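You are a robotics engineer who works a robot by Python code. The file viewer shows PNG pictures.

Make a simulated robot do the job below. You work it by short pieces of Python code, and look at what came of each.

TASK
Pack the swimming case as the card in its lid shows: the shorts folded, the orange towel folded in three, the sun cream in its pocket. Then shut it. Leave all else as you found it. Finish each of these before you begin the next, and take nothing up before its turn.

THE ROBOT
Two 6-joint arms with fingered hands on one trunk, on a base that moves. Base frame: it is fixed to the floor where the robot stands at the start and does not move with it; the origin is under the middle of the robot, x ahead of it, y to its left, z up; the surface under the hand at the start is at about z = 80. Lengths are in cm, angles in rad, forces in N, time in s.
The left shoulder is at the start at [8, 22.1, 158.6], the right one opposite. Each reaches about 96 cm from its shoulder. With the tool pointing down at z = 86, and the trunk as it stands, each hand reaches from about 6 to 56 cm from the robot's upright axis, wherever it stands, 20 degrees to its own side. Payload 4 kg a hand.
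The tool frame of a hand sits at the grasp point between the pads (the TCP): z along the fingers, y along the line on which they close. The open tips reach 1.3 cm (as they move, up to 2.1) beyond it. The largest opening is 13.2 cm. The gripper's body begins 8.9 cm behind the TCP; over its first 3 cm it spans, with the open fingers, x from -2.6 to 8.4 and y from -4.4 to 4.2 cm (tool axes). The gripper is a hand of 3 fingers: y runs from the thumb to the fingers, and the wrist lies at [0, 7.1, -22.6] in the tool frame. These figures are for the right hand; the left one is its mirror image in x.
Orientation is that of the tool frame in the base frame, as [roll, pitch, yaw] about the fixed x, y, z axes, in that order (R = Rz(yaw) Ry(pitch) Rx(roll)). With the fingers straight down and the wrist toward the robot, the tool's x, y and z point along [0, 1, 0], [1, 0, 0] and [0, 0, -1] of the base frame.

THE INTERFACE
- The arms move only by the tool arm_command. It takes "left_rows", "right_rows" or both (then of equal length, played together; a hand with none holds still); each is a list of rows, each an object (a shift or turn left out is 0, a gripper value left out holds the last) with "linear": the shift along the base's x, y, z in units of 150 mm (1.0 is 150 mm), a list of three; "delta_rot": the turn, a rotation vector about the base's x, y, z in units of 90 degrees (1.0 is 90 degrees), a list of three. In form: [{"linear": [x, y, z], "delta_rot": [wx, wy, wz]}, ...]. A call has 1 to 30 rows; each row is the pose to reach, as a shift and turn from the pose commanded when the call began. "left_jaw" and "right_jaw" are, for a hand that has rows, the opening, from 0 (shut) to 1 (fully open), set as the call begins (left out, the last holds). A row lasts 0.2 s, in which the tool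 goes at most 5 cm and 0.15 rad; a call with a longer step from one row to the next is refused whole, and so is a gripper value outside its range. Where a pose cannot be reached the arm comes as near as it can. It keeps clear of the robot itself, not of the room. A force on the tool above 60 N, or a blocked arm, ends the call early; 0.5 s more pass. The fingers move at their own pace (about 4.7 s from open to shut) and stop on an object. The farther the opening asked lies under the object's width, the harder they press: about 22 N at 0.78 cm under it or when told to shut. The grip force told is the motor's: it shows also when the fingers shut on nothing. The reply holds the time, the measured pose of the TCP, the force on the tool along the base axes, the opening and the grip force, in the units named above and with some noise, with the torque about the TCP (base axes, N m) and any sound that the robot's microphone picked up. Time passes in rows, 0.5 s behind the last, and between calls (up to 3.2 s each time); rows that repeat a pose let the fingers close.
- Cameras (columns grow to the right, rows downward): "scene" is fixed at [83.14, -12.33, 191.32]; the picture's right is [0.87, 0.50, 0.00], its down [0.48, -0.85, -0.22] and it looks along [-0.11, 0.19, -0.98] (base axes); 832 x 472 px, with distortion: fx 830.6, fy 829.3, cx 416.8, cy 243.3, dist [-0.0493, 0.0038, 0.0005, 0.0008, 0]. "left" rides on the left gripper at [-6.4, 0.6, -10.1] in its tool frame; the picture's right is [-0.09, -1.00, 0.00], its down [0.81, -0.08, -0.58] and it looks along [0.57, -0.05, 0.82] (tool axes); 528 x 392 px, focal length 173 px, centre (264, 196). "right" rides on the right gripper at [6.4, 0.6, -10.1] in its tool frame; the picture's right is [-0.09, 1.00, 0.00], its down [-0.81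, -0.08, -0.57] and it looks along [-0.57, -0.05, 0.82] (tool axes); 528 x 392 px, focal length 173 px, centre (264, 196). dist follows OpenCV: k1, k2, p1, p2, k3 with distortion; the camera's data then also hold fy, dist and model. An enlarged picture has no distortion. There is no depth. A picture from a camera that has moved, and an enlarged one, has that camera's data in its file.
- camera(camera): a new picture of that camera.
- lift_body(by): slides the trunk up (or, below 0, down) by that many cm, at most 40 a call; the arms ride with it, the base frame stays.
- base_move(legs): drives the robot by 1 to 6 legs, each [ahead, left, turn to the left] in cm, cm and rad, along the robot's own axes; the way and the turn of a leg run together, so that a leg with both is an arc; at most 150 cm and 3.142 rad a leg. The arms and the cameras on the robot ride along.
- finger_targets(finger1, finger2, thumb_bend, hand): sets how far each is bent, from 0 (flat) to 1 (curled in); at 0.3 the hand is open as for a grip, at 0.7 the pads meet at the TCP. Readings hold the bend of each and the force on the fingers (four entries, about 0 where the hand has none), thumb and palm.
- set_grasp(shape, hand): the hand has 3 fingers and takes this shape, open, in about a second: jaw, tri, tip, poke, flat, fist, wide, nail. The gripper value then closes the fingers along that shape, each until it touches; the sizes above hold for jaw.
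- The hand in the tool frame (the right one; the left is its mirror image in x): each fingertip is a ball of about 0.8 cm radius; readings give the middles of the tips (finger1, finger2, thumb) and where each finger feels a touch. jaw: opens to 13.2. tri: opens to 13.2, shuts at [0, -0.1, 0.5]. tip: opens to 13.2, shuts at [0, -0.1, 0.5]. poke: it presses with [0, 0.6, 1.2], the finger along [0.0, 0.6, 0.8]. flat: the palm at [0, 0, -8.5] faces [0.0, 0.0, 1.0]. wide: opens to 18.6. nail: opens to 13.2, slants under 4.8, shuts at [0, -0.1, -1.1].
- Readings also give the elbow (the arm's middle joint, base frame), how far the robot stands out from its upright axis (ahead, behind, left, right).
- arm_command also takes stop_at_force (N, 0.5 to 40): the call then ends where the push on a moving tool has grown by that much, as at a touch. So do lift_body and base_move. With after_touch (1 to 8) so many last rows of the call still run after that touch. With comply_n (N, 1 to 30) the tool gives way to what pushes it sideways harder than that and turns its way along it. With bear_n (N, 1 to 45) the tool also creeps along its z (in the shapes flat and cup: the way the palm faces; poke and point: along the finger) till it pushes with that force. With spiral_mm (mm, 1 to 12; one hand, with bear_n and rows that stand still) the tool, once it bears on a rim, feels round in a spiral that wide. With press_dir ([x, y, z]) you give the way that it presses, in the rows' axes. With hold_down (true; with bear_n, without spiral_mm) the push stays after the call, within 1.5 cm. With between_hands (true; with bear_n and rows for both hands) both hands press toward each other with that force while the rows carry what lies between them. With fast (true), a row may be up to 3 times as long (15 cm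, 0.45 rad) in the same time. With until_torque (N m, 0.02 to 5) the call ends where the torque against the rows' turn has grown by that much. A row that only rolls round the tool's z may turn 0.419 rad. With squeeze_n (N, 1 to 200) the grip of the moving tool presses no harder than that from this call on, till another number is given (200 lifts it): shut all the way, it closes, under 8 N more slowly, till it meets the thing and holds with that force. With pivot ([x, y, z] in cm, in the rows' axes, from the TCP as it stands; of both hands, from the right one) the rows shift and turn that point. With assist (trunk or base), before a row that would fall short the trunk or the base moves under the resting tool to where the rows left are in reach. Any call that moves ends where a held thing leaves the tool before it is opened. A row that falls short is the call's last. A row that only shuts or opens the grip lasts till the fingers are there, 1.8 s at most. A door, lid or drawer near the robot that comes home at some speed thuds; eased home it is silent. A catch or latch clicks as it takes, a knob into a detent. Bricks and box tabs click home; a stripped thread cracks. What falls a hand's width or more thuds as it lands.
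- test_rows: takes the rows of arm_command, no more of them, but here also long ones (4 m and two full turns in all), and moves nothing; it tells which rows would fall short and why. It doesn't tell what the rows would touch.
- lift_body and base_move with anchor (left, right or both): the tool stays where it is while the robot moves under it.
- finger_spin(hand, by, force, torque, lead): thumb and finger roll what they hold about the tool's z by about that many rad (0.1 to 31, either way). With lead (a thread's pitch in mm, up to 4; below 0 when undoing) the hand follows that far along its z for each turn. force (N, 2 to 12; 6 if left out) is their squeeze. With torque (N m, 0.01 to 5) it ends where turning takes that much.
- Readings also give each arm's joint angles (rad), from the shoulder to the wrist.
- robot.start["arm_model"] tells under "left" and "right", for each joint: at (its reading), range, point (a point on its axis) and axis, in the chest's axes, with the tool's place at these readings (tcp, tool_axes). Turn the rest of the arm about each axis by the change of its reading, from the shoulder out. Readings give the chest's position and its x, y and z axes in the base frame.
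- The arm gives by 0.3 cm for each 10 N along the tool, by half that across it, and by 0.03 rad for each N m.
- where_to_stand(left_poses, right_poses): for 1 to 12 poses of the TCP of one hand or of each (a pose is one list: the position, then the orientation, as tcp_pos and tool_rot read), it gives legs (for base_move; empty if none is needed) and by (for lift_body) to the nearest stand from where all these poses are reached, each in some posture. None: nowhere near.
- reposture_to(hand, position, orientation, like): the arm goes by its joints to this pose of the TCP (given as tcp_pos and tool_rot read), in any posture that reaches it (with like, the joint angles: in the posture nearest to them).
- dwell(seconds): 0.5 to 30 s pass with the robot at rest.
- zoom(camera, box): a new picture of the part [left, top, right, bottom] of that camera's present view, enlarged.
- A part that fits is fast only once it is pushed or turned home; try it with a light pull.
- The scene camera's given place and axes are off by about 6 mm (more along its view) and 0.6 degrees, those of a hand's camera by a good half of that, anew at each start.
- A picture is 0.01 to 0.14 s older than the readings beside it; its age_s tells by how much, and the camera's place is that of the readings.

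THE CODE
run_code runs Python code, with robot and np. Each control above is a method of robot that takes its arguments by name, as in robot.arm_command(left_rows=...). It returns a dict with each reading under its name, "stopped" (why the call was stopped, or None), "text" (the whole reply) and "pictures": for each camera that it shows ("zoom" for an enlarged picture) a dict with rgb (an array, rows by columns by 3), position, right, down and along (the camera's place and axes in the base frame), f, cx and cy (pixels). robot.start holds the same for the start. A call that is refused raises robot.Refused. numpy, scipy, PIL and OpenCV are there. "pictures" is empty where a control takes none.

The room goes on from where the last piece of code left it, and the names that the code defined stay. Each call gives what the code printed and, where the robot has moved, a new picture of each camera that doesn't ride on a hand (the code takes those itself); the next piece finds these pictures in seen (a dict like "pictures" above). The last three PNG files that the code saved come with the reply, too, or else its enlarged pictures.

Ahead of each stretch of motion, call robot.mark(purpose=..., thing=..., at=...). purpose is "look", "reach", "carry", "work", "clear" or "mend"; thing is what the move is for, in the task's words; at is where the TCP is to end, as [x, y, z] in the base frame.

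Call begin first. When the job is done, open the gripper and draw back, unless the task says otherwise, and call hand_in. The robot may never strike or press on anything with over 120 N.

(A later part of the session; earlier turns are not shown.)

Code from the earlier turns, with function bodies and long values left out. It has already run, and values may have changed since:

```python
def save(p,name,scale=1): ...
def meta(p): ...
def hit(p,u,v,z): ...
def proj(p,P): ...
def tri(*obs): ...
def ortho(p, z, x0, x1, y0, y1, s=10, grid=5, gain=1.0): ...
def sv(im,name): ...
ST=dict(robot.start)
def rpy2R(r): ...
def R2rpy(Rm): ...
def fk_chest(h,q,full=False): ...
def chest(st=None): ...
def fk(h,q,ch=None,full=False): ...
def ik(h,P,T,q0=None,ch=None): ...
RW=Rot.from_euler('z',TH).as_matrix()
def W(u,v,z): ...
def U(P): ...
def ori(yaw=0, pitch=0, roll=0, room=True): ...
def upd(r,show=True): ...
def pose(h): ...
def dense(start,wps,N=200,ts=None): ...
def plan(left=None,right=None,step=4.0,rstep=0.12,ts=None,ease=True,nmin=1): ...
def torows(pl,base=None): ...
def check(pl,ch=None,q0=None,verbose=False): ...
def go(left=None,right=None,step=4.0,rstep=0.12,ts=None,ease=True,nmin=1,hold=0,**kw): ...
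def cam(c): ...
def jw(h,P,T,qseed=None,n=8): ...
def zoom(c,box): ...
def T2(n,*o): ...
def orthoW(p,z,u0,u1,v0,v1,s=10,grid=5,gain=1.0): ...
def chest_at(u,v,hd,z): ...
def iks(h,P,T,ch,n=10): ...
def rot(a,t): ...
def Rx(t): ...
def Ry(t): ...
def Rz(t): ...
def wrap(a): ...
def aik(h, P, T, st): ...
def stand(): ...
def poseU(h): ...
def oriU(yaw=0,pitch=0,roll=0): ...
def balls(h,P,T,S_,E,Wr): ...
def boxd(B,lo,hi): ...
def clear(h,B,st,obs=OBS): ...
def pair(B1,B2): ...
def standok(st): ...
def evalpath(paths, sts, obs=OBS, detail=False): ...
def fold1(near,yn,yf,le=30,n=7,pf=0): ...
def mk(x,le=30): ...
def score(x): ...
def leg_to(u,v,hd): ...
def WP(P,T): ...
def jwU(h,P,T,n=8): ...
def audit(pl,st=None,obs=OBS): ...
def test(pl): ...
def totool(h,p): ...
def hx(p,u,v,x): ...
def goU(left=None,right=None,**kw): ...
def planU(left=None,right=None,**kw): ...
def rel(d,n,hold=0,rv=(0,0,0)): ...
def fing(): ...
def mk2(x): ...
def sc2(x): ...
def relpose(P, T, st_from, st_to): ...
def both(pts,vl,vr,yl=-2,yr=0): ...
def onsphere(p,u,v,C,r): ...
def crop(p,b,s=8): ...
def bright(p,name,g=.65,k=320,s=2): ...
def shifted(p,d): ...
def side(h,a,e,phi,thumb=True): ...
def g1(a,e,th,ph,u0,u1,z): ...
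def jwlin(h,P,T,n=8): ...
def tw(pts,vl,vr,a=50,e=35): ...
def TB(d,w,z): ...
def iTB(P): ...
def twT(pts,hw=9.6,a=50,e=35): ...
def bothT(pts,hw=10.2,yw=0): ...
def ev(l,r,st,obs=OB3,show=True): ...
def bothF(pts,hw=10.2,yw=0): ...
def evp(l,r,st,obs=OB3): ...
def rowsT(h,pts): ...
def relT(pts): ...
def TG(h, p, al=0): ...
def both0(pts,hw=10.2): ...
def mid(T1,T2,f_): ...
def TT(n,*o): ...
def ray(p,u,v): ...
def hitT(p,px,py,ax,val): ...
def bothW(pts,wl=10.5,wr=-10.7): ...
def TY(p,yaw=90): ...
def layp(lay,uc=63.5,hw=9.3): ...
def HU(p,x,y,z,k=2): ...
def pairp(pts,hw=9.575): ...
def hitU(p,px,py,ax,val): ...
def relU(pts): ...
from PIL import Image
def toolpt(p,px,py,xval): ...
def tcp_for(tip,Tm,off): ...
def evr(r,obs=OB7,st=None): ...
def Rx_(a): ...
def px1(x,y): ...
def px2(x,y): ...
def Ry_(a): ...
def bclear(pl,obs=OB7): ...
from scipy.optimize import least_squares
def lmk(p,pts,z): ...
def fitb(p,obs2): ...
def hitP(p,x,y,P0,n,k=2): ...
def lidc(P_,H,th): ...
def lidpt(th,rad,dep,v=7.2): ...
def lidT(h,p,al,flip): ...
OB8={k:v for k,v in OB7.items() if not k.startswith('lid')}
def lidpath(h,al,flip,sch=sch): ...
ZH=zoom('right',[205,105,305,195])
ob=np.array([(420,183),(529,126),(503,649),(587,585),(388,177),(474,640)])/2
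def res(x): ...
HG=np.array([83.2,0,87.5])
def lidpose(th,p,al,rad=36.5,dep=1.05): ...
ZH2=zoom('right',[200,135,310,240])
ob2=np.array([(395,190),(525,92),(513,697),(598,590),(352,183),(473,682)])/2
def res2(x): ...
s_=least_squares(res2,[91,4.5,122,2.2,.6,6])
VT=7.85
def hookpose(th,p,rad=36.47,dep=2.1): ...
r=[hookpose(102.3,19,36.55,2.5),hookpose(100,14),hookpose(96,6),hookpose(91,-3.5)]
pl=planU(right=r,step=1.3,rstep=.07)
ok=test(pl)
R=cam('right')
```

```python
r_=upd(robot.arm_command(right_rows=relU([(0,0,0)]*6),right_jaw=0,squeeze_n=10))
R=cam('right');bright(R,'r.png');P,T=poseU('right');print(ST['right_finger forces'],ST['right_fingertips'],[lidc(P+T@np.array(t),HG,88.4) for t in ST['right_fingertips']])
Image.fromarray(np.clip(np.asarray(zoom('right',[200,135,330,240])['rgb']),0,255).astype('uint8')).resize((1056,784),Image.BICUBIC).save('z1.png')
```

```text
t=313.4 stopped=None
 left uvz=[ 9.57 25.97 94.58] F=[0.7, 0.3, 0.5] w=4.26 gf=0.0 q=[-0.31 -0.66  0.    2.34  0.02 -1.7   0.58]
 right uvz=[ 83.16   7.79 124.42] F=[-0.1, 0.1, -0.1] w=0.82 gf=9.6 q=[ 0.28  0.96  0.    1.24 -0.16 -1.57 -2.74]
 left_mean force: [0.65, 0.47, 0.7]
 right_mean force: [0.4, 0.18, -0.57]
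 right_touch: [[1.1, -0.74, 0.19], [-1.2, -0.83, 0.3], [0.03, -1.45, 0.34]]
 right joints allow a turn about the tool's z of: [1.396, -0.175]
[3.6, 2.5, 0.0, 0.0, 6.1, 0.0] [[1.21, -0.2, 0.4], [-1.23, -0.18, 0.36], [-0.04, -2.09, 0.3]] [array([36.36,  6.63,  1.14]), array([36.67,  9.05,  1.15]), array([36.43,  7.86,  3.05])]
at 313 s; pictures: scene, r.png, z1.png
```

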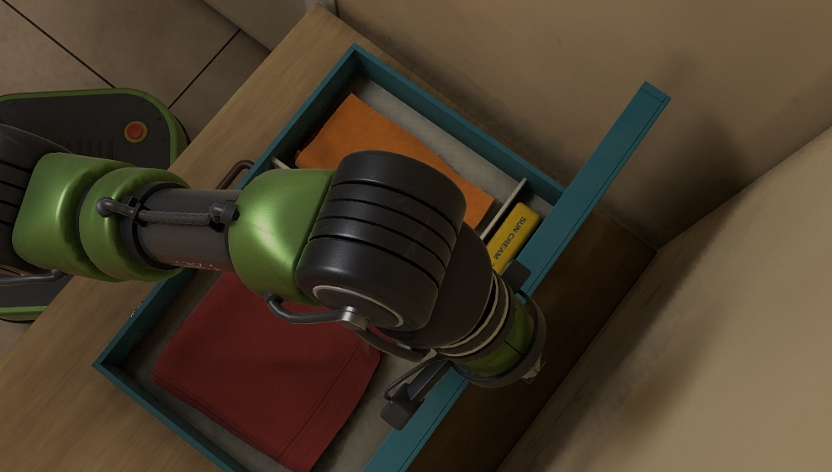

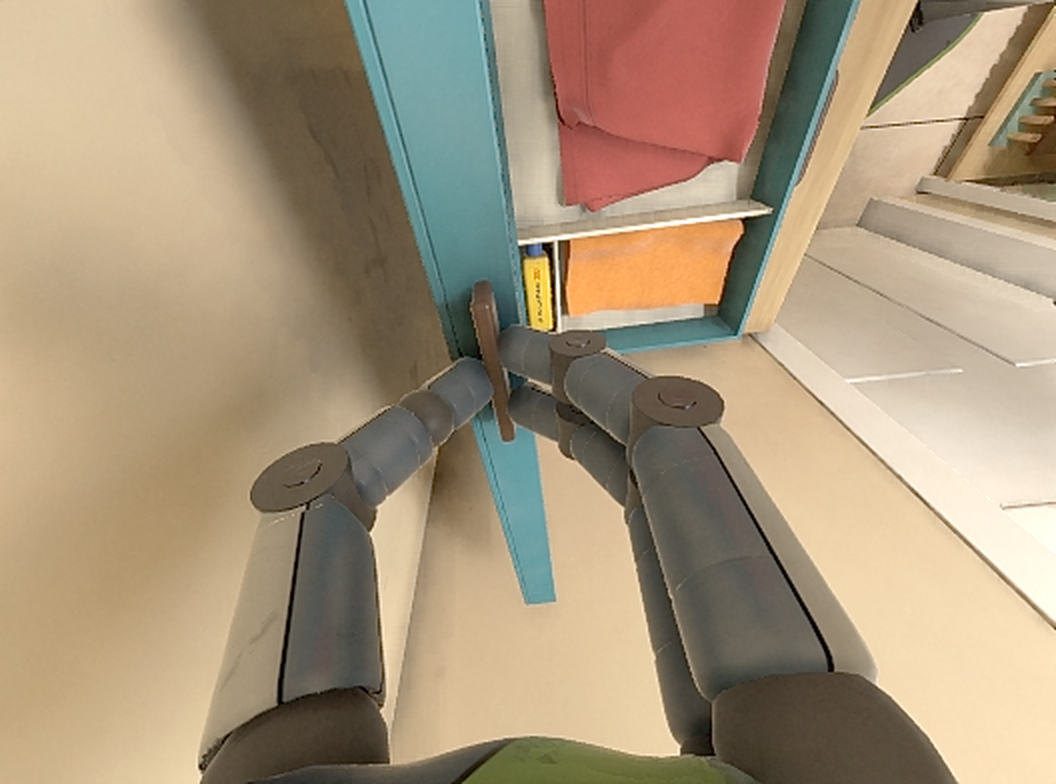

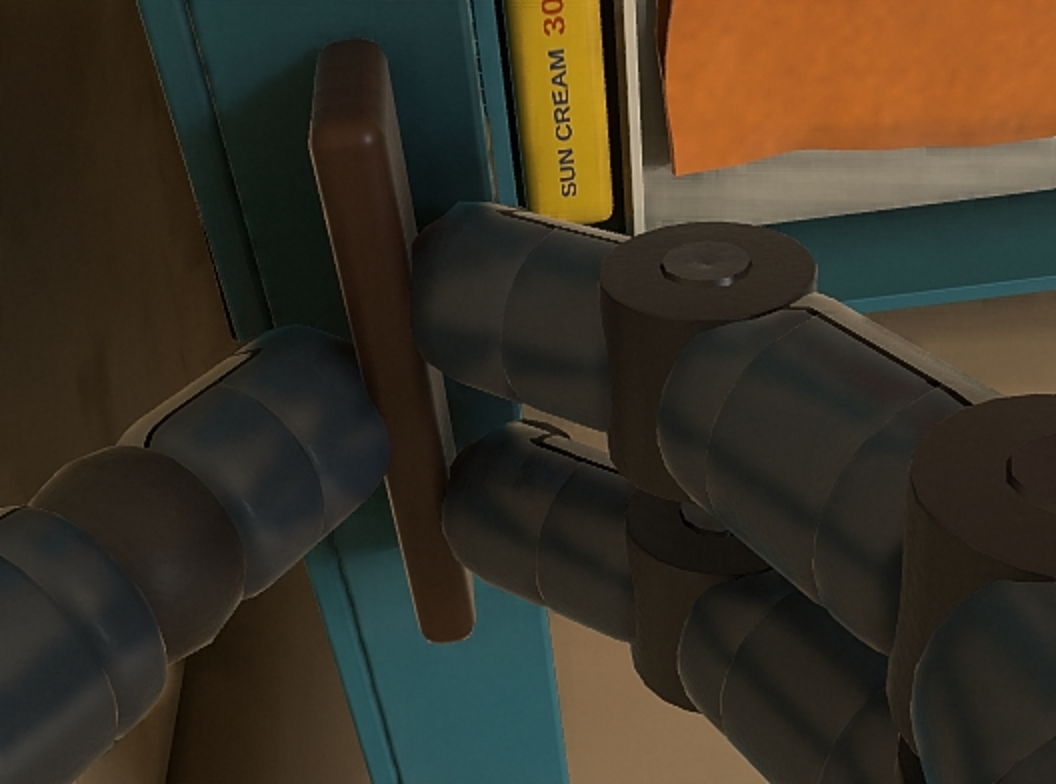

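```python
PC=np.array([0,-1.14,.35])
def arcpose(th,rad=36.5):
    p=90-th-3.4-4.6*(90-th)/90;T_=lidT('right',p,6,1);return (lidpt(th,rad,1.02,VT)-T_@PC,T_)
print(arcpose(90.1)[0],poseU('right')[0])
r=[arcpose(t_) for t_ in np.arange(86,44,-4)]
pl=planU(right=r,step=2.6,rstep=.1);audit(pl,obs=OB8);ok=test(pl)
robot.mark(purpose='work',thing='swimming case: shut the lid',at=W(*arcpose(0)[0]).round(1).tolist())
if ok: r_=goU(right=r,step=2.6,rstep=.1)
R=cam('right');bright(R,'r.png');P,T=poseU('right');print(ST['right_finger forces'],ST['right_fingertips'],[lidc(P+T@np.array(t),HG,46) for t in ST['right_fingertips']])
Image.fromarray(np.clip(np.asarray(zoom('right',[200,135,330,240])['rgb']),0,255).astype('uint8')).resize((1056,784),Image.BICUBIC).save('z1.png')
```

```text
[ 83.167042     7.81341504 124.41509332] [ 83.15959059   7.78546037 124.42      ]
rows 12 joint margin 0.23 {}
in reach
t=316.4 stopped=None
 left uvz=[ 9.59 26.01 94.55] F=[0.3, -0.4, 0.5] w=4.26 gf=0.1 q=[-0.31 -0.66  0.    2.34  0.02 -1.71  0.57]
 right uvz=[ 57.45   7.65 113.97] F=[0.3, -2.9, 1.2] w=0.48 gf=9.8 q=[-0.26 -0.08  0.    2.25 -0.96 -1.15 -2.29]
 right_touch: [[1.08, -0.78, 0.49], [-1.15, -0.65, 0.37], [0.05, -1.39, 0.42]]
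 right joints allow a turn about the tool's z of: [1.222, -0.524]
[4.0, 3.7, 0.0, 0.1, 6.6, 0.1] [[1.21, -0.2, 0.4], [-1.17, -0.12, 0.37], [0.02, -2.06, 0.37]] [array([36.39,  6.49,  0.01]), array([36.67,  8.86, -0.04]), array([36.35,  7.67,  1.88])]
at 316 s; pictures: scene, r.png, z1.png
```

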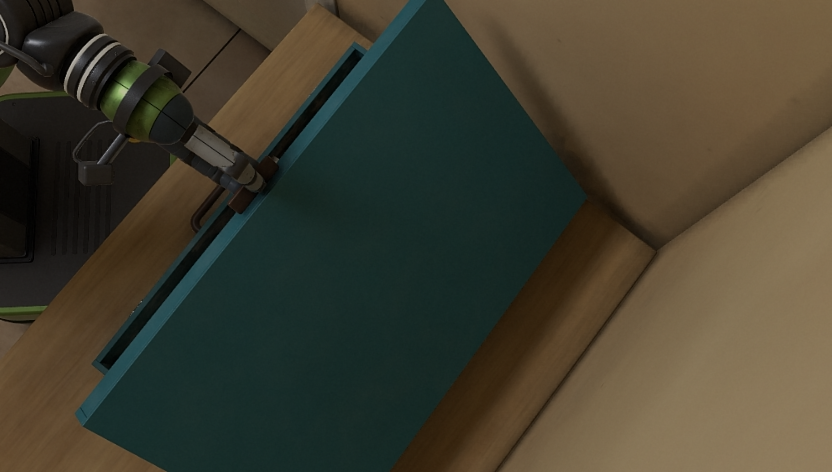

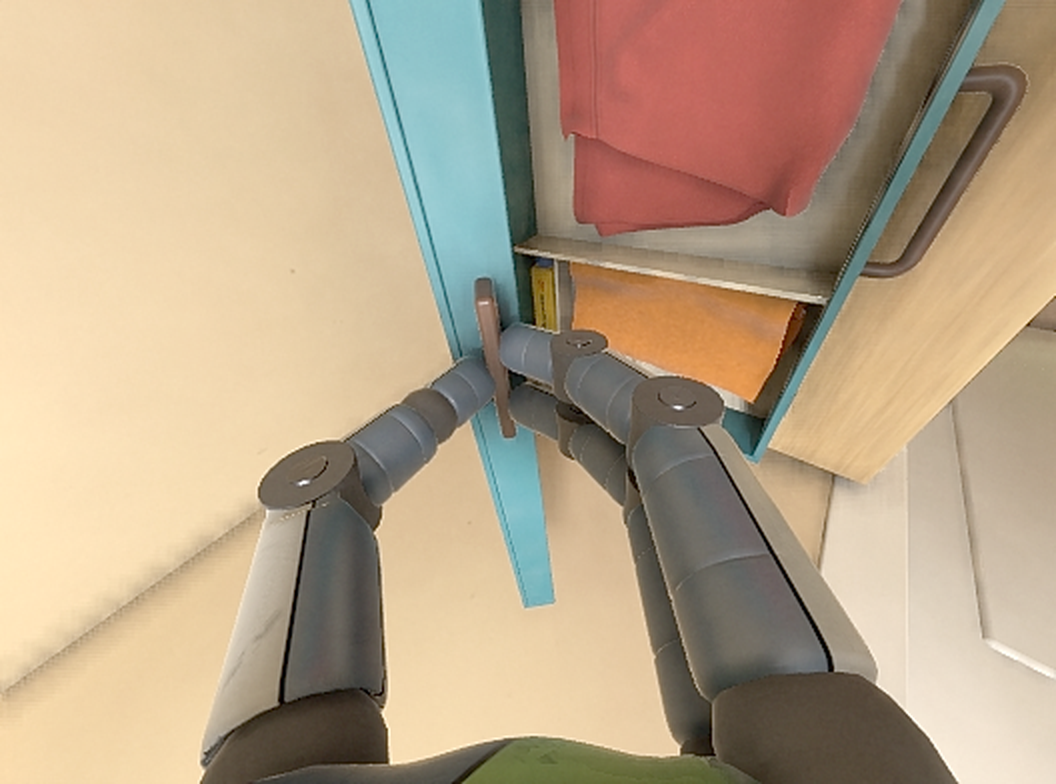

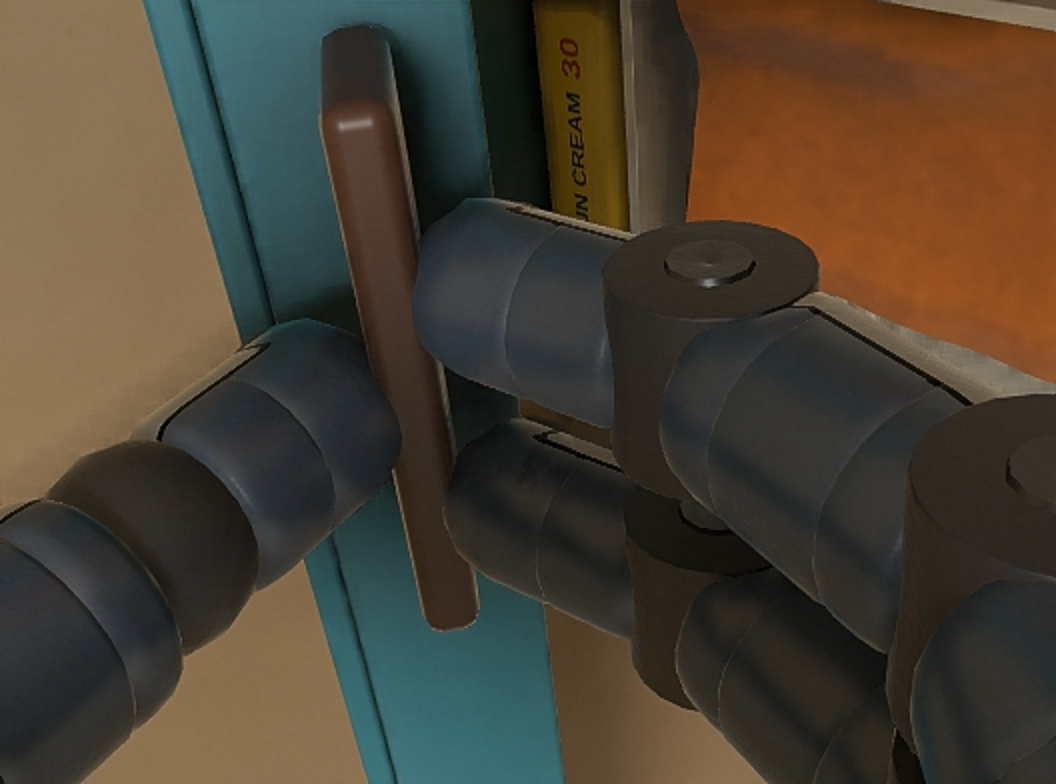

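```python
def arc2(th):
    P_,T_=arcpose(th);return (P_+[0,-.2-.2*(46-th)/46,0],T_)
r=[arc2(t_) for t_ in list(np.arange(42,6,-4))+[4.5]]
pl=planU(right=r,step=2.6,rstep=.1);audit(pl,obs=OB8);ok=test(pl)
if ok: r_=goU(right=r,step=2.6,rstep=.1)
R=cam('right');bright(R,'r.png');P,T=poseU('right');print(ST['right_finger forces'],ST['right_fingertips'],[lidc(P+T@np.array(t),HG,4.5) for t in ST['right_fingertips']])
Image.fromarray(np.clip(np.asarray(zoom('right',[200,100,380,250])['rgb']),0,255).astype('uint8')).resize((1056,784),Image.BICUBIC).save('z1.png')
```

```text
rows 12 joint margin 0.23 {'rcaseF': 2.1}
in reach
t=319.4 stopped=None
 left uvz=[ 9.58 26.04 94.54] F=[0.3, -0.5, 0.7] w=4.26 gf=0.1 q=[-0.31 -0.66  0.    2.34  0.02 -1.7   0.57]
 right uvz=[46.37  7.59 90.44] F=[3.0, -1.0, 3.0] w=0.55 gf=10.2 q=[-0.75 -0.1   0.    1.05 -2.09 -1.7  -0.9 ]
 right_touch: [[1.1, -0.86, 0.41], [-1.17, -0.65, 0.31], [-0.08, -1.46, 0.42]]
 right joints allow a turn about the tool's z of: [4.189, -1.745]
[4.2, 4.1, 0.1, 0.0, 6.3, 0.0] [[1.2, -0.19, 0.56], [-1.17, -0.12, 0.37], [0.02, -2.06, 0.37]] [array([36.25,  6.46,  0.13]), array([36.69,  8.79,  0.13]), array([36.31,  7.6 ,  2.04])]
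at 319 s; pictures: scene, r.png, z1.png
```

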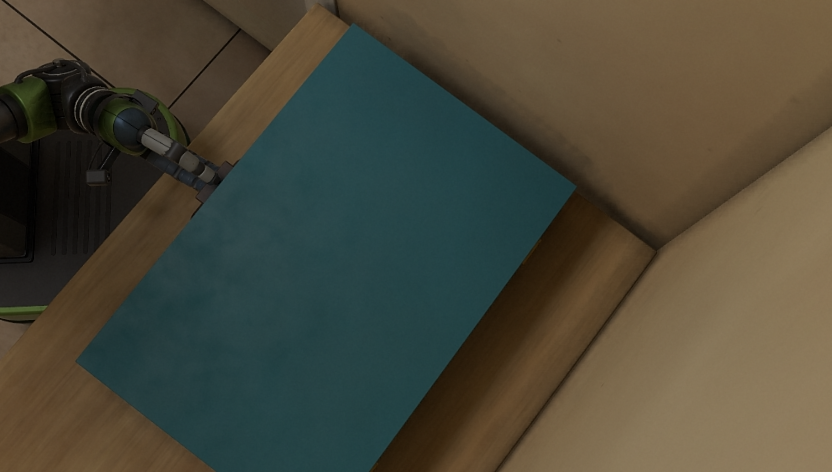

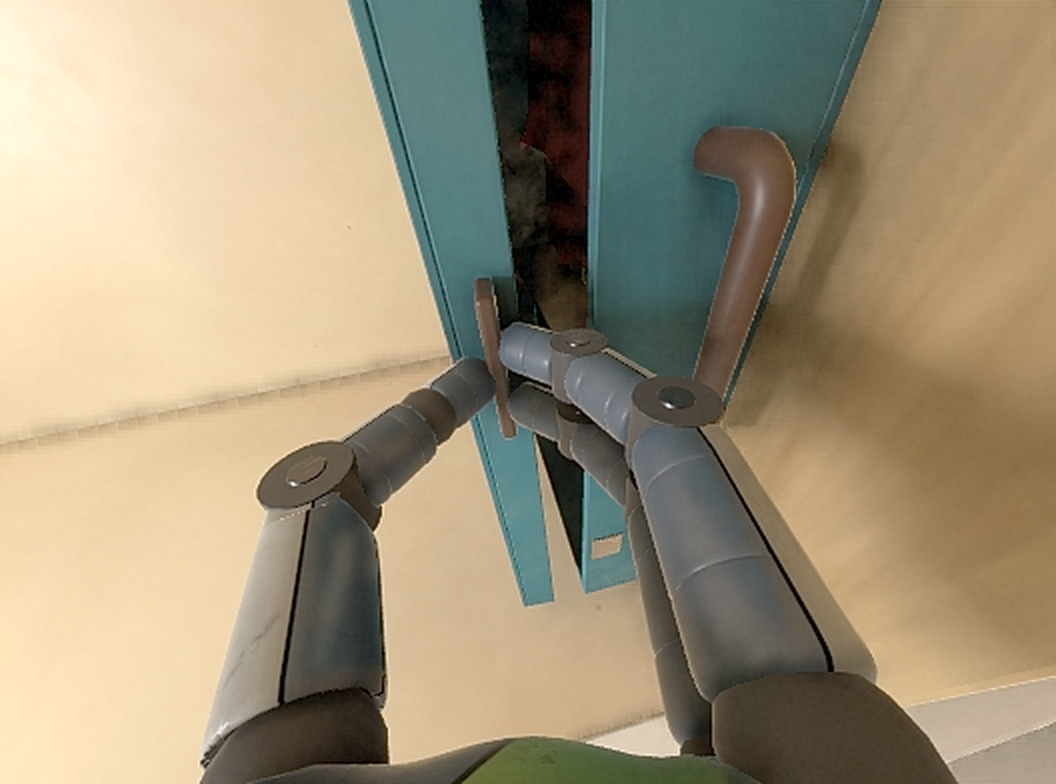

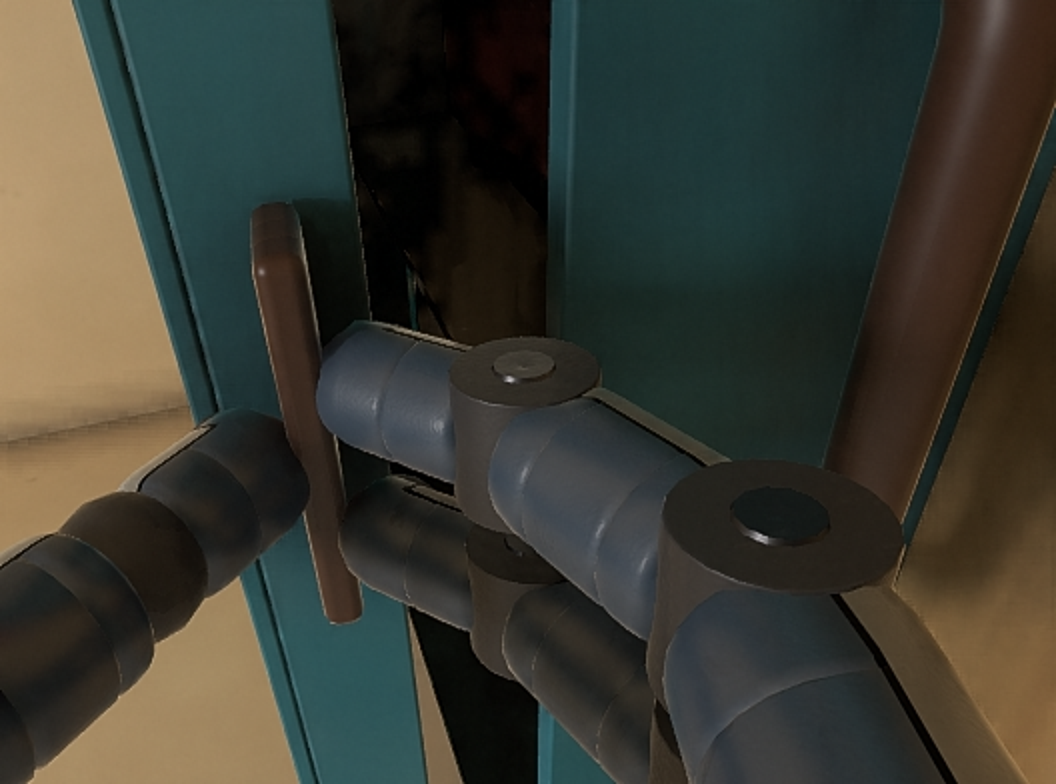

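```python
r=[(arc2(t_)[0]+[-.1,0,0],arc2(t_)[1]) for t_ in(3,1.5,0,-.8)]
pl=planU(right=r,step=.45,rstep=.1);ok=test(pl)
def sounds(r0): return [x for x in r0['text'].replace(';','\n').split('\n') if any(w in x.lower() for w in('sound','click','thud','heard'))]
if ok:
    r0=robot.arm_command(**torows(pl),stop_at_force=7);r_=upd(r0);print(sounds(r0))
R=cam('right');bright(R,'r.png');P,T=poseU('right');print(ST['right_finger forces'],ST['right_fingertips'],[lidc(P+T@np.array(t),HG,0) for t in ST['right_fingertips']])
Image.fromarray(np.clip(np.asarray(zoom('right',[200,100,380,320])['rgb']),0,255).astype('uint8')).resize((1056,784),Image.BICUBIC).save('z1.png')
```

```text
in reach
t=321.5 stopped=stopped in row 8 (right hand): the force on the tool changed by as much as was asked; the commanded pose now lies on the row's line, as far along as the tool got
 left uvz=[ 9.52 26.03 94.54] F=[0.1, -0.3, 0.0] w=4.26 gf=0.0 q=[-0.31 -0.66  0.    2.34  0.02 -1.71  0.57]
 right uvz=[45.96  7.53 88.39] F=[-0.3, -0.3, 3.4] w=0.48 gf=10.3 q=[-0.76 -0.01  0.    0.82 -2.11 -1.8  -0.79]
 right_touch: [[1.1, -1.0, 0.34], [-1.19, -0.8, 0.57], [-0.03, -1.53, 0.46]]
 right joints allow a turn about the tool's z of: [0.698, -1.92]
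 stopped in row 8 (right hand): the force on the tool changed by as much as was asked; the commanded pose now lies on the row's line, as far along as the tool got
[]
[3.5, 3.7, 0.0, 0.1, 7.7, 0.1] [[1.18, -0.34, 0.4], [-1.19, -0.3, 0.29], [-0.06, -2.19, 0.5]] [array([36.66,  6.41,  1.15]), array([37.04,  8.75,  1.16]), array([36.42,  7.65,  2.98])]
at 321 s; pictures: scene, r.png, z1.png
```

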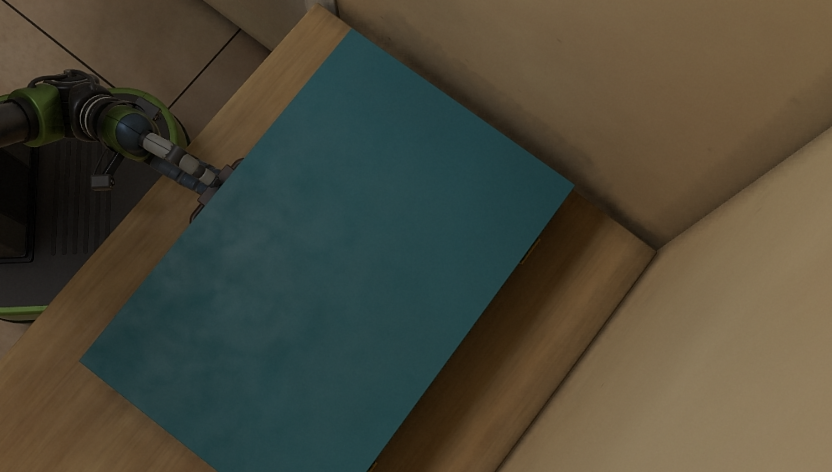

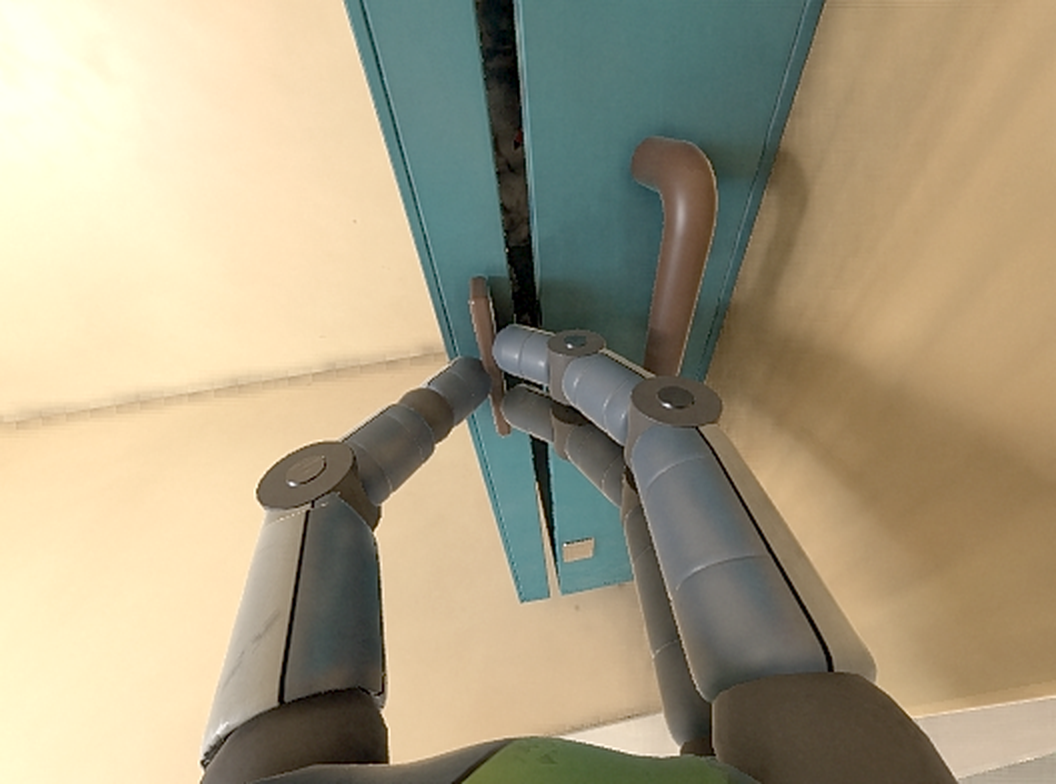

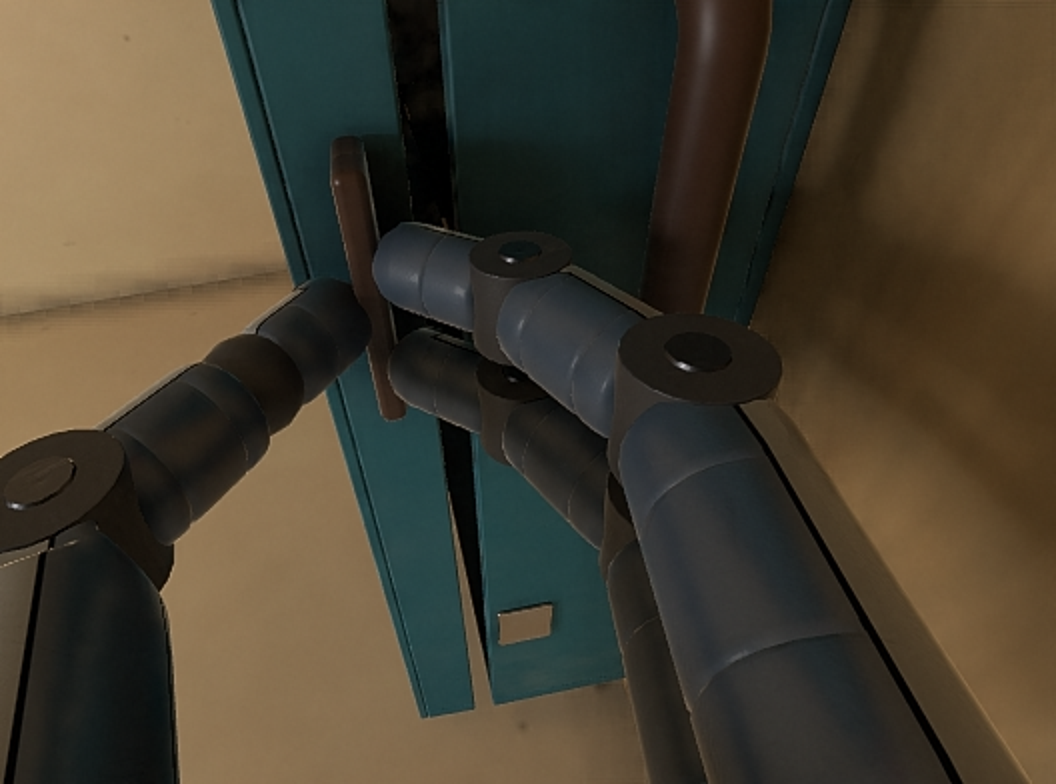

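```python
ps=cam('scene');pr=cam('right');pl_=cam('left')
save(ps,'a.png',2);bright(pr,'b.png');bright(pl_,'c.png')
for k in ['right_tcp_pos','right_tool_rot','right_ft_force','right_wrist_torque','right_gripper_width','right_gripper_force','right_bend','right_finger forces','right_fingertips','right_touch']:
    print(k,ST[k])
print([U(x).round(2) for x in np.array(ST['right_fingertips']).reshape(-1,3)] if not isinstance(ST['right_fingertips'],dict) else ST['right_fingertips'])
print(poseU('right'))
```

```text
right_tcp_pos [46.53, 2.12, 88.39]
right_tool_rot [-1.723, 0.016, -1.577]
right_ft_force [-0.3, -0.3, 3.4]
right_wrist_torque [-0.05, 0.37, 0.06]
right_gripper_width 0.48
right_gripper_force 10.3
right_bend [0.74, 0.75, 0.63]
right_finger forces [3.5, 3.7, 0.0, 0.1, 7.7, 0.1]
right_fingertips [[1.18, -0.34, 0.4], [-1.19, -0.3, 0.29], [-0.06, -2.19, 0.5]]
right_touch [[1.1, -1.0, 0.34], [-1.19, -0.8, 0.57], [-0.03, -1.53, 0.46]]
[array([ 1.21, -0.2 ,  0.4 ]), array([-1.15, -0.44,  0.29]), array([ 0.2 , -2.18,  0.5 ])]
(array([45.96488836,  7.53421117, 88.39      ]), array([[ 0.11049308, -0.15243569,  0.98211743],
       [-0.99374811, -0.00103724,  0.1116406 ],
       [-0.01599932, -0.98831285, -0.15159729]]))
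at 321 s; pictures: a.png, b.png, c.png
```

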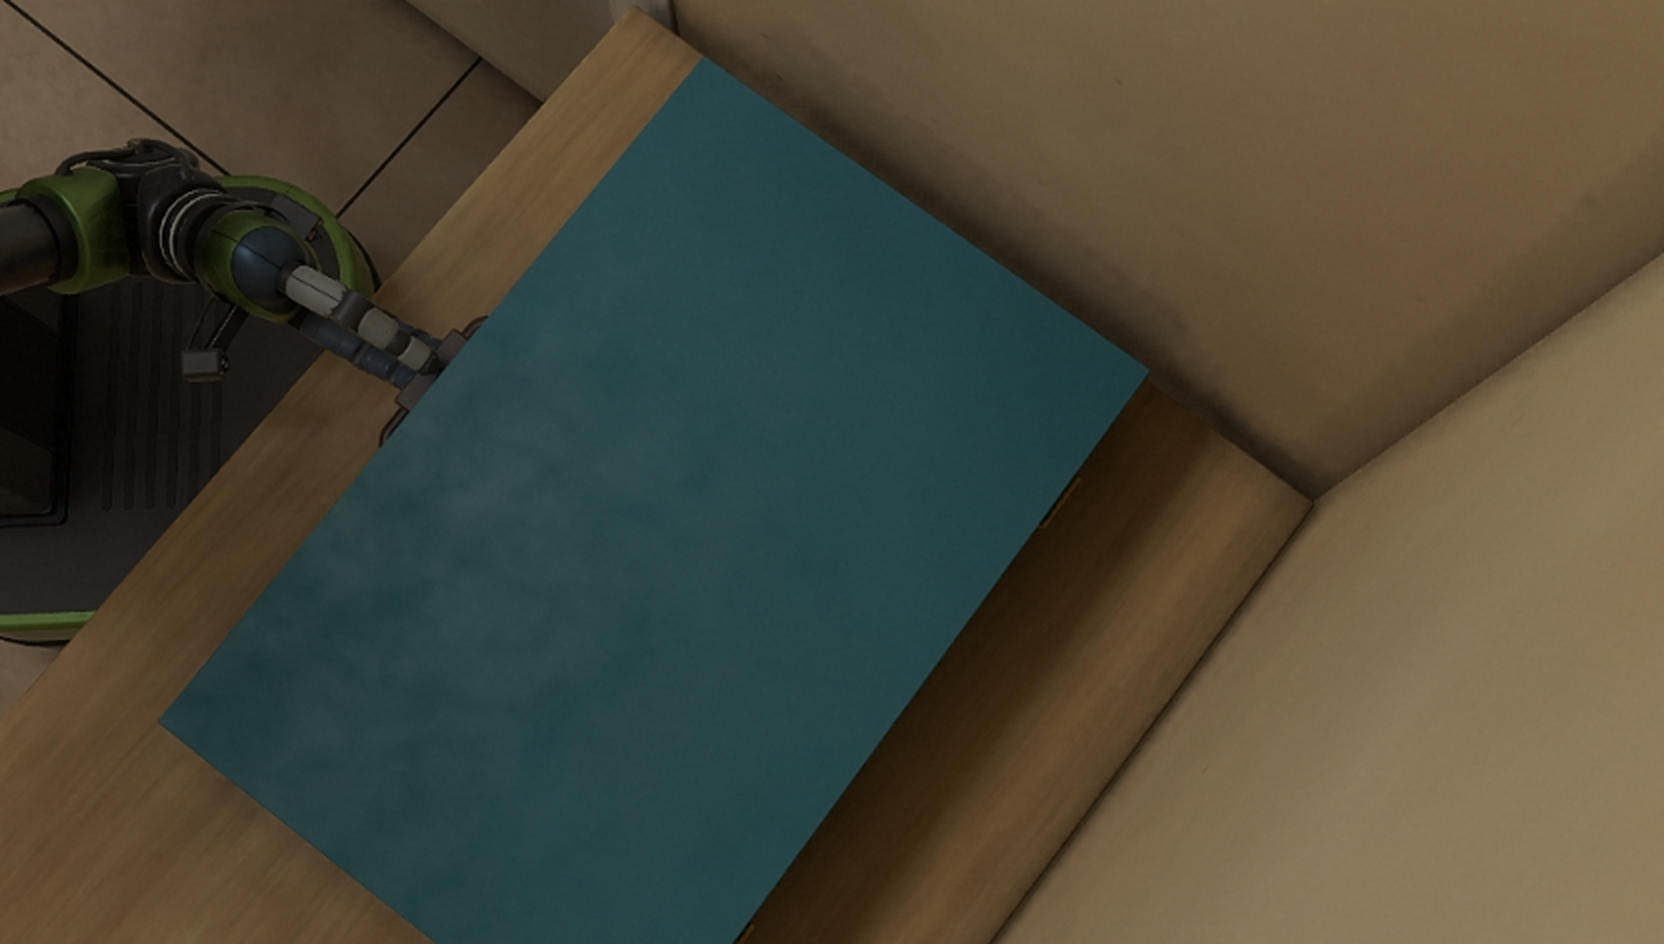

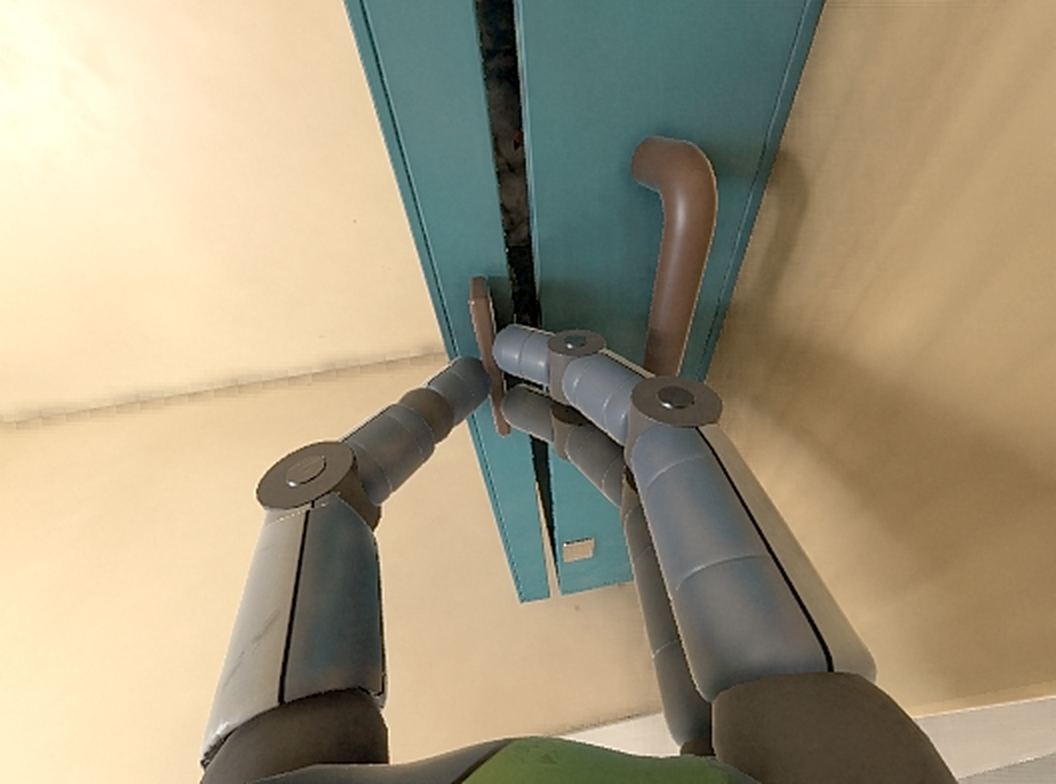

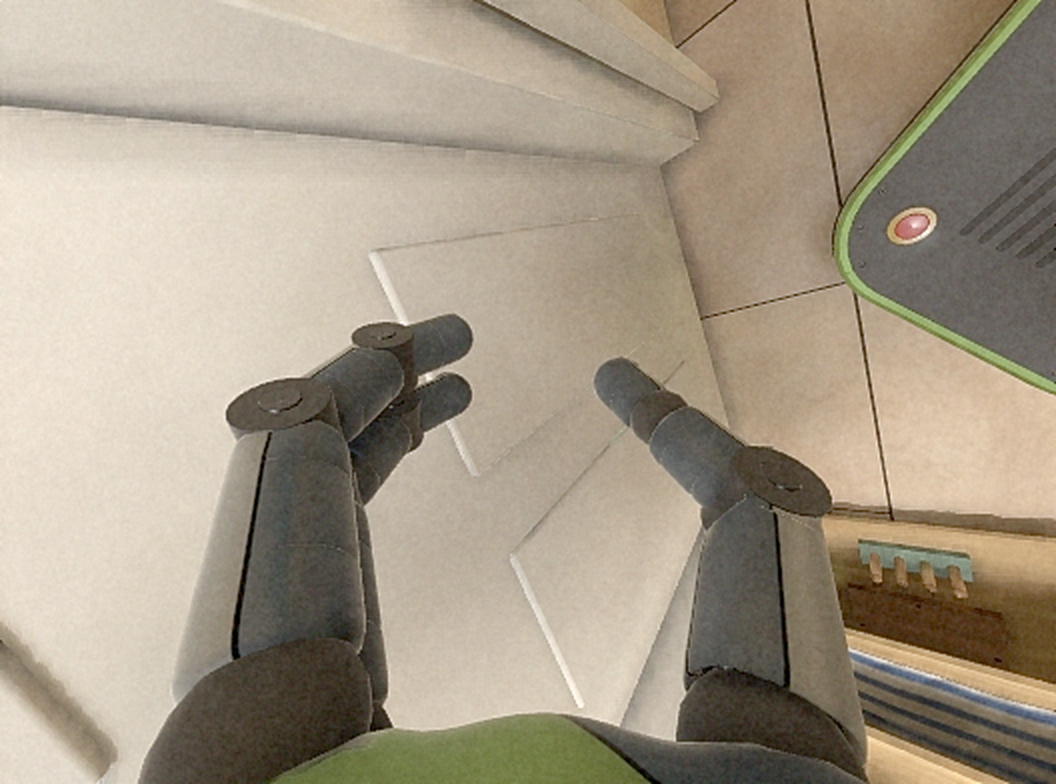

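```python
print(PC, VT, HG)
P0,T0=poseU('right')
def rayU(p,x,y,k=2):
    d=np.array(p['right'])*(x/k-p['cx'])/p['f']+np.array(p['down'])*(y/k-p['cy'])/p['f']+np.array(p['along'])
    return U(p['position']),RW.T@d
def onx(x,y,xt):
    o,d=rayU(pr,x,y);ot=T0.T@(o-P0);dt=T0.T@d;s=(xt-ot[0])/dt[0];q=ot+s*dt;return q.round(2),(P0+T0@q).round(2)
print('distal',onx(575,342,2.0));print('middle',onx(675,398,2.2));print('tip',onx(520,347,1.2))
print('thumb mid',onx(305,470,1.0))
def onu(x,y,u):
    o,d=rayU(pr,x,y);s=(u-o[0])/d[0];return (o+s*d).round(2)
for n,(x,y) in dict(lidtop=(392,130),lidbot=(487,130),rim=(522,130),base=(778,130),hroot=(655,165),tabroot=(478,280),latch=(578,549)).items(): print(n,onu(x,y,47.6))
for u in(44.5,45,45.5): print('bar',u,onu(685,250,u),onu(672,350,u))
z=zoom('right',[200,0,330,110]);bright(z,'a.png',s=1.5)
z=zoom('right',[235,225,325,310]);bright(z,'b.png',s=1.5)
z=zoom('right',[215,125,315,225]);bright(z,'c.png',s=1.5)
```

```text
[ 0.   -1.14  0.35] 7.85 [83.2  0.  87.5]
distal (array([ 2.  ,  1.4 , -1.53]), array([44.47,  5.37, 87.21]))
middle (array([ 2.2 ,  3.01, -4.6 ]), array([41.23,  4.83, 86.08]))
tip (array([ 1.2 , -0.23, -0.02]), array([46.11,  6.34, 88.6 ]))
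thumb mid (array([ 1.  , -5.03, -4.69]), array([42.24,  6.02, 94.05]))
lidtop [47.6   0.54 90.89]
lidbot [47.6   0.77 88.61]
rim [47.6   0.87 87.73]
base [47.6   1.62 80.5 ]
hroot [47.6   2.05 84.03]
tabroot [47.6   4.54 89.55]
latch [47.6  25.46 86.18]
bar 44.5 [44.5   3.31 84.49] [44.5   6.26 84.25]
bar 45 [45.    3.53 84.18] [45.    6.67 83.93]
bar 45.5 [45.5   3.74 83.88] [45.5   7.07 83.61]
at 321 s; pictures: a.png, b.png, c.png
```

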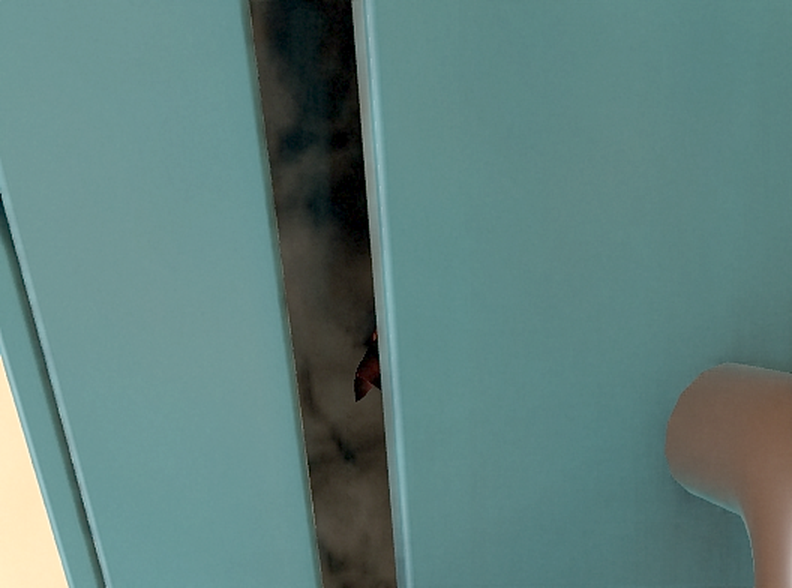

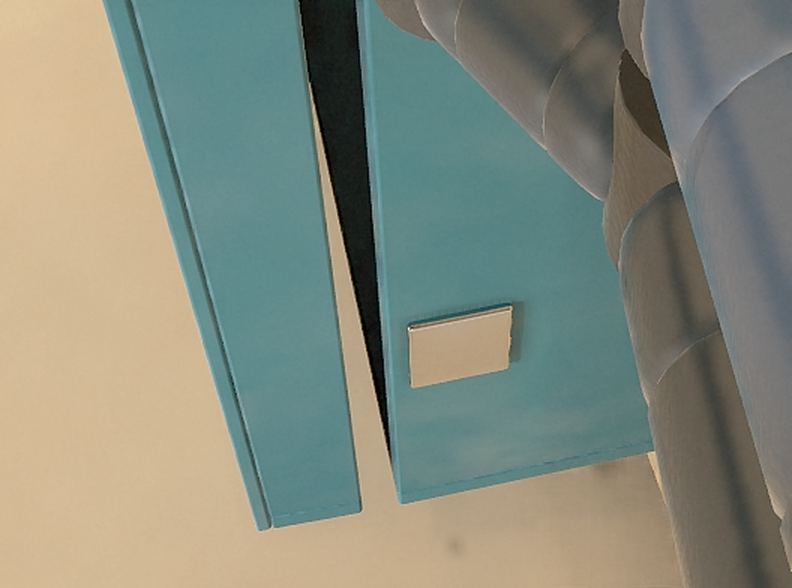

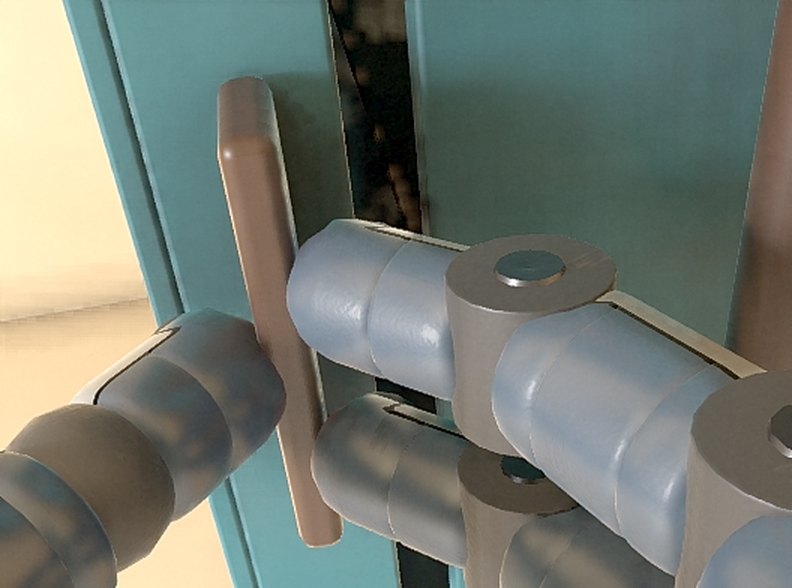

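```python
robot.mark(purpose='work',thing='lid of the swimming case',at=W(45.96,7.53,87.1).round(1).tolist())
r0=robot.arm_command(right_rows=relU([(0,0,-.35),(0,0,-.7),(0,0,-1.0),(0,0,-1.25),(0,0,-1.25),(0,0,-1.25)]),squeeze_n=18,stop_at_force=18)
upd(r0);print(sounds(r0))
for k in ['right_wrist_torque','right_bend','right_finger forces','right_fingertips','right_touch']: print(k,ST[k])
pr=cam('right');bright(pr,'b.png')
z=zoom('right',[215,125,315,225]);bright(z,'c.png',s=1.5)
```

```text
t=322.8 stopped=None
 left uvz=[ 9.46 26.03 94.54] F=[0.0, -0.5, 0.4] w=4.26 gf=0.0 q=[-0.31 -0.66  0.    2.34  0.02 -1.7   0.57]
 right uvz=[45.93  7.54 87.46] F=[-1.2, 0.0, 10.9] w=0.55 gf=18.2 q=[-0.76  0.05  0.    0.68 -2.1  -1.86 -0.72]
 left_mean force: [0.19, -0.49, 0.18]
 right_mean force: [-1.3, -0.37, 11.07]
 right_touch: [[1.01, -0.97, 0.3], [-1.08, -0.95, 0.57], [0.02, -1.73, 0.52]]
 right joints allow a turn about the tool's z of: [0.524, -1.92]
 heard: click
['heard: click']
right_wrist_torque [-0.07, 0.44, 0.1]
right_bend [0.75, 0.75, 0.62]
right_finger forces [5.5, 6.1, 0.1, 0.0, 19.0, 0.0]
right_fingertips [[1.23, -0.48, 0.26], [-1.22, -0.51, 0.35], [0.02, -2.36, 0.42]]
right_touch [[1.01, -0.97, 0.3], [-1.08, -0.95, 0.57], [0.02, -1.73, 0.52]]
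at 323 s; pictures: scene, b.png, c.png
```

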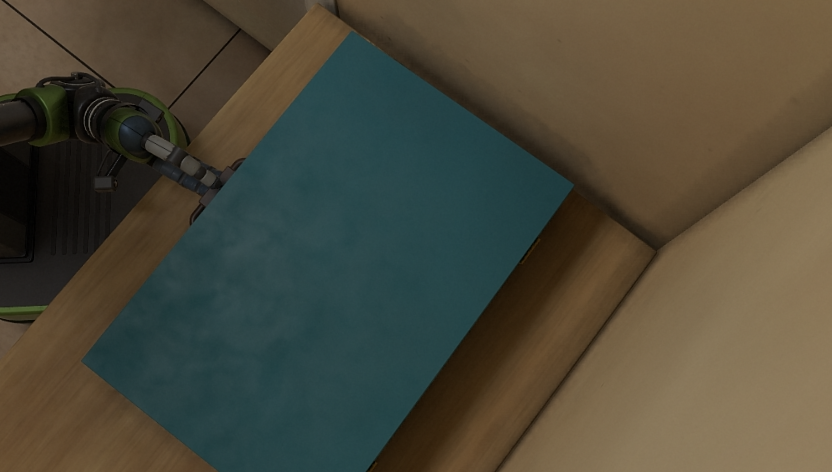

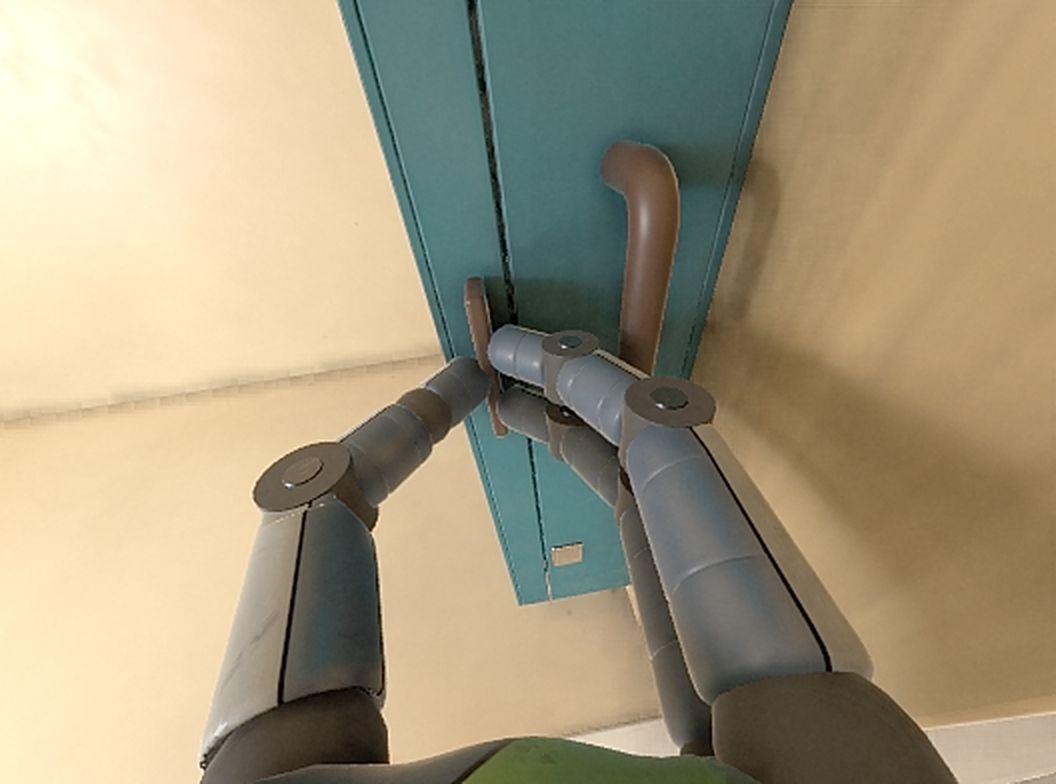

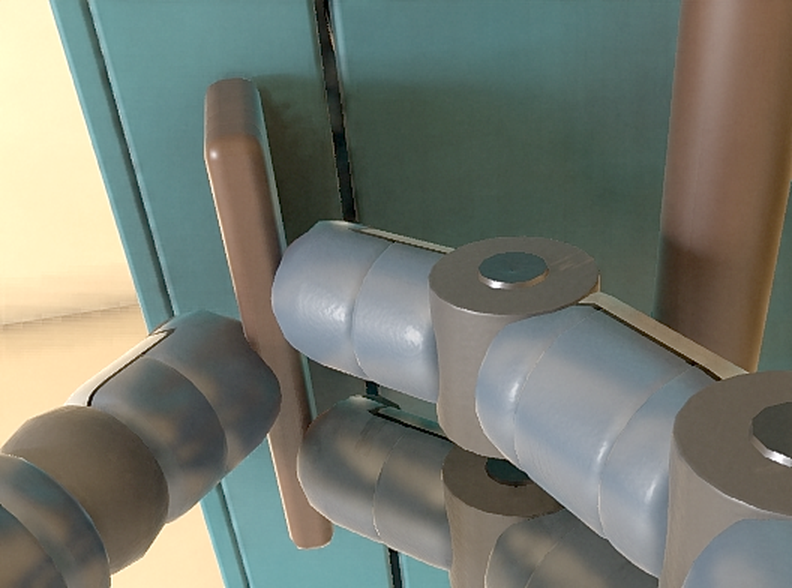

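```python
P0,T0=poseU('right')
z=zoom('right',[215,0,275,60]);bright(z,'a.png',s=1.5)
za=z
z=zoom('right',[250,250,310,310]);bright(z,'b.png',s=1.5)
print(za['rgb'].shape,za['f'])
g=za['rgb'].astype(float).mean(2)
for y in(60,150,250,330):
    row=g[y];i=row.argmin();th=(np.median(row)+row[i])/2;xs=np.where(row<th)[0];xs=xs[abs(xs-i)<30]
    q=[]
    for x in(xs.min()-.5,xs.max()+.5):
        o,d=rayU(za,x,y,1);q.append(o+d*(47.6-o[0])/d[0])
    print(y,q[0].round(2),q[1].round(2))
```

```text
(392, 528, 3) 1132.1
60 [47.6  -1.14 87.77] [47.6  -1.13 87.56]
150 [47.6  -0.72 87.78] [47.6  -0.7  87.57]
250 [47.6  -0.21 87.78] [47.6  -0.19 87.57]
330 [47.6   0.23 87.79] [47.6   0.25 87.57]
at 323 s; pictures: a.png, b.png
```

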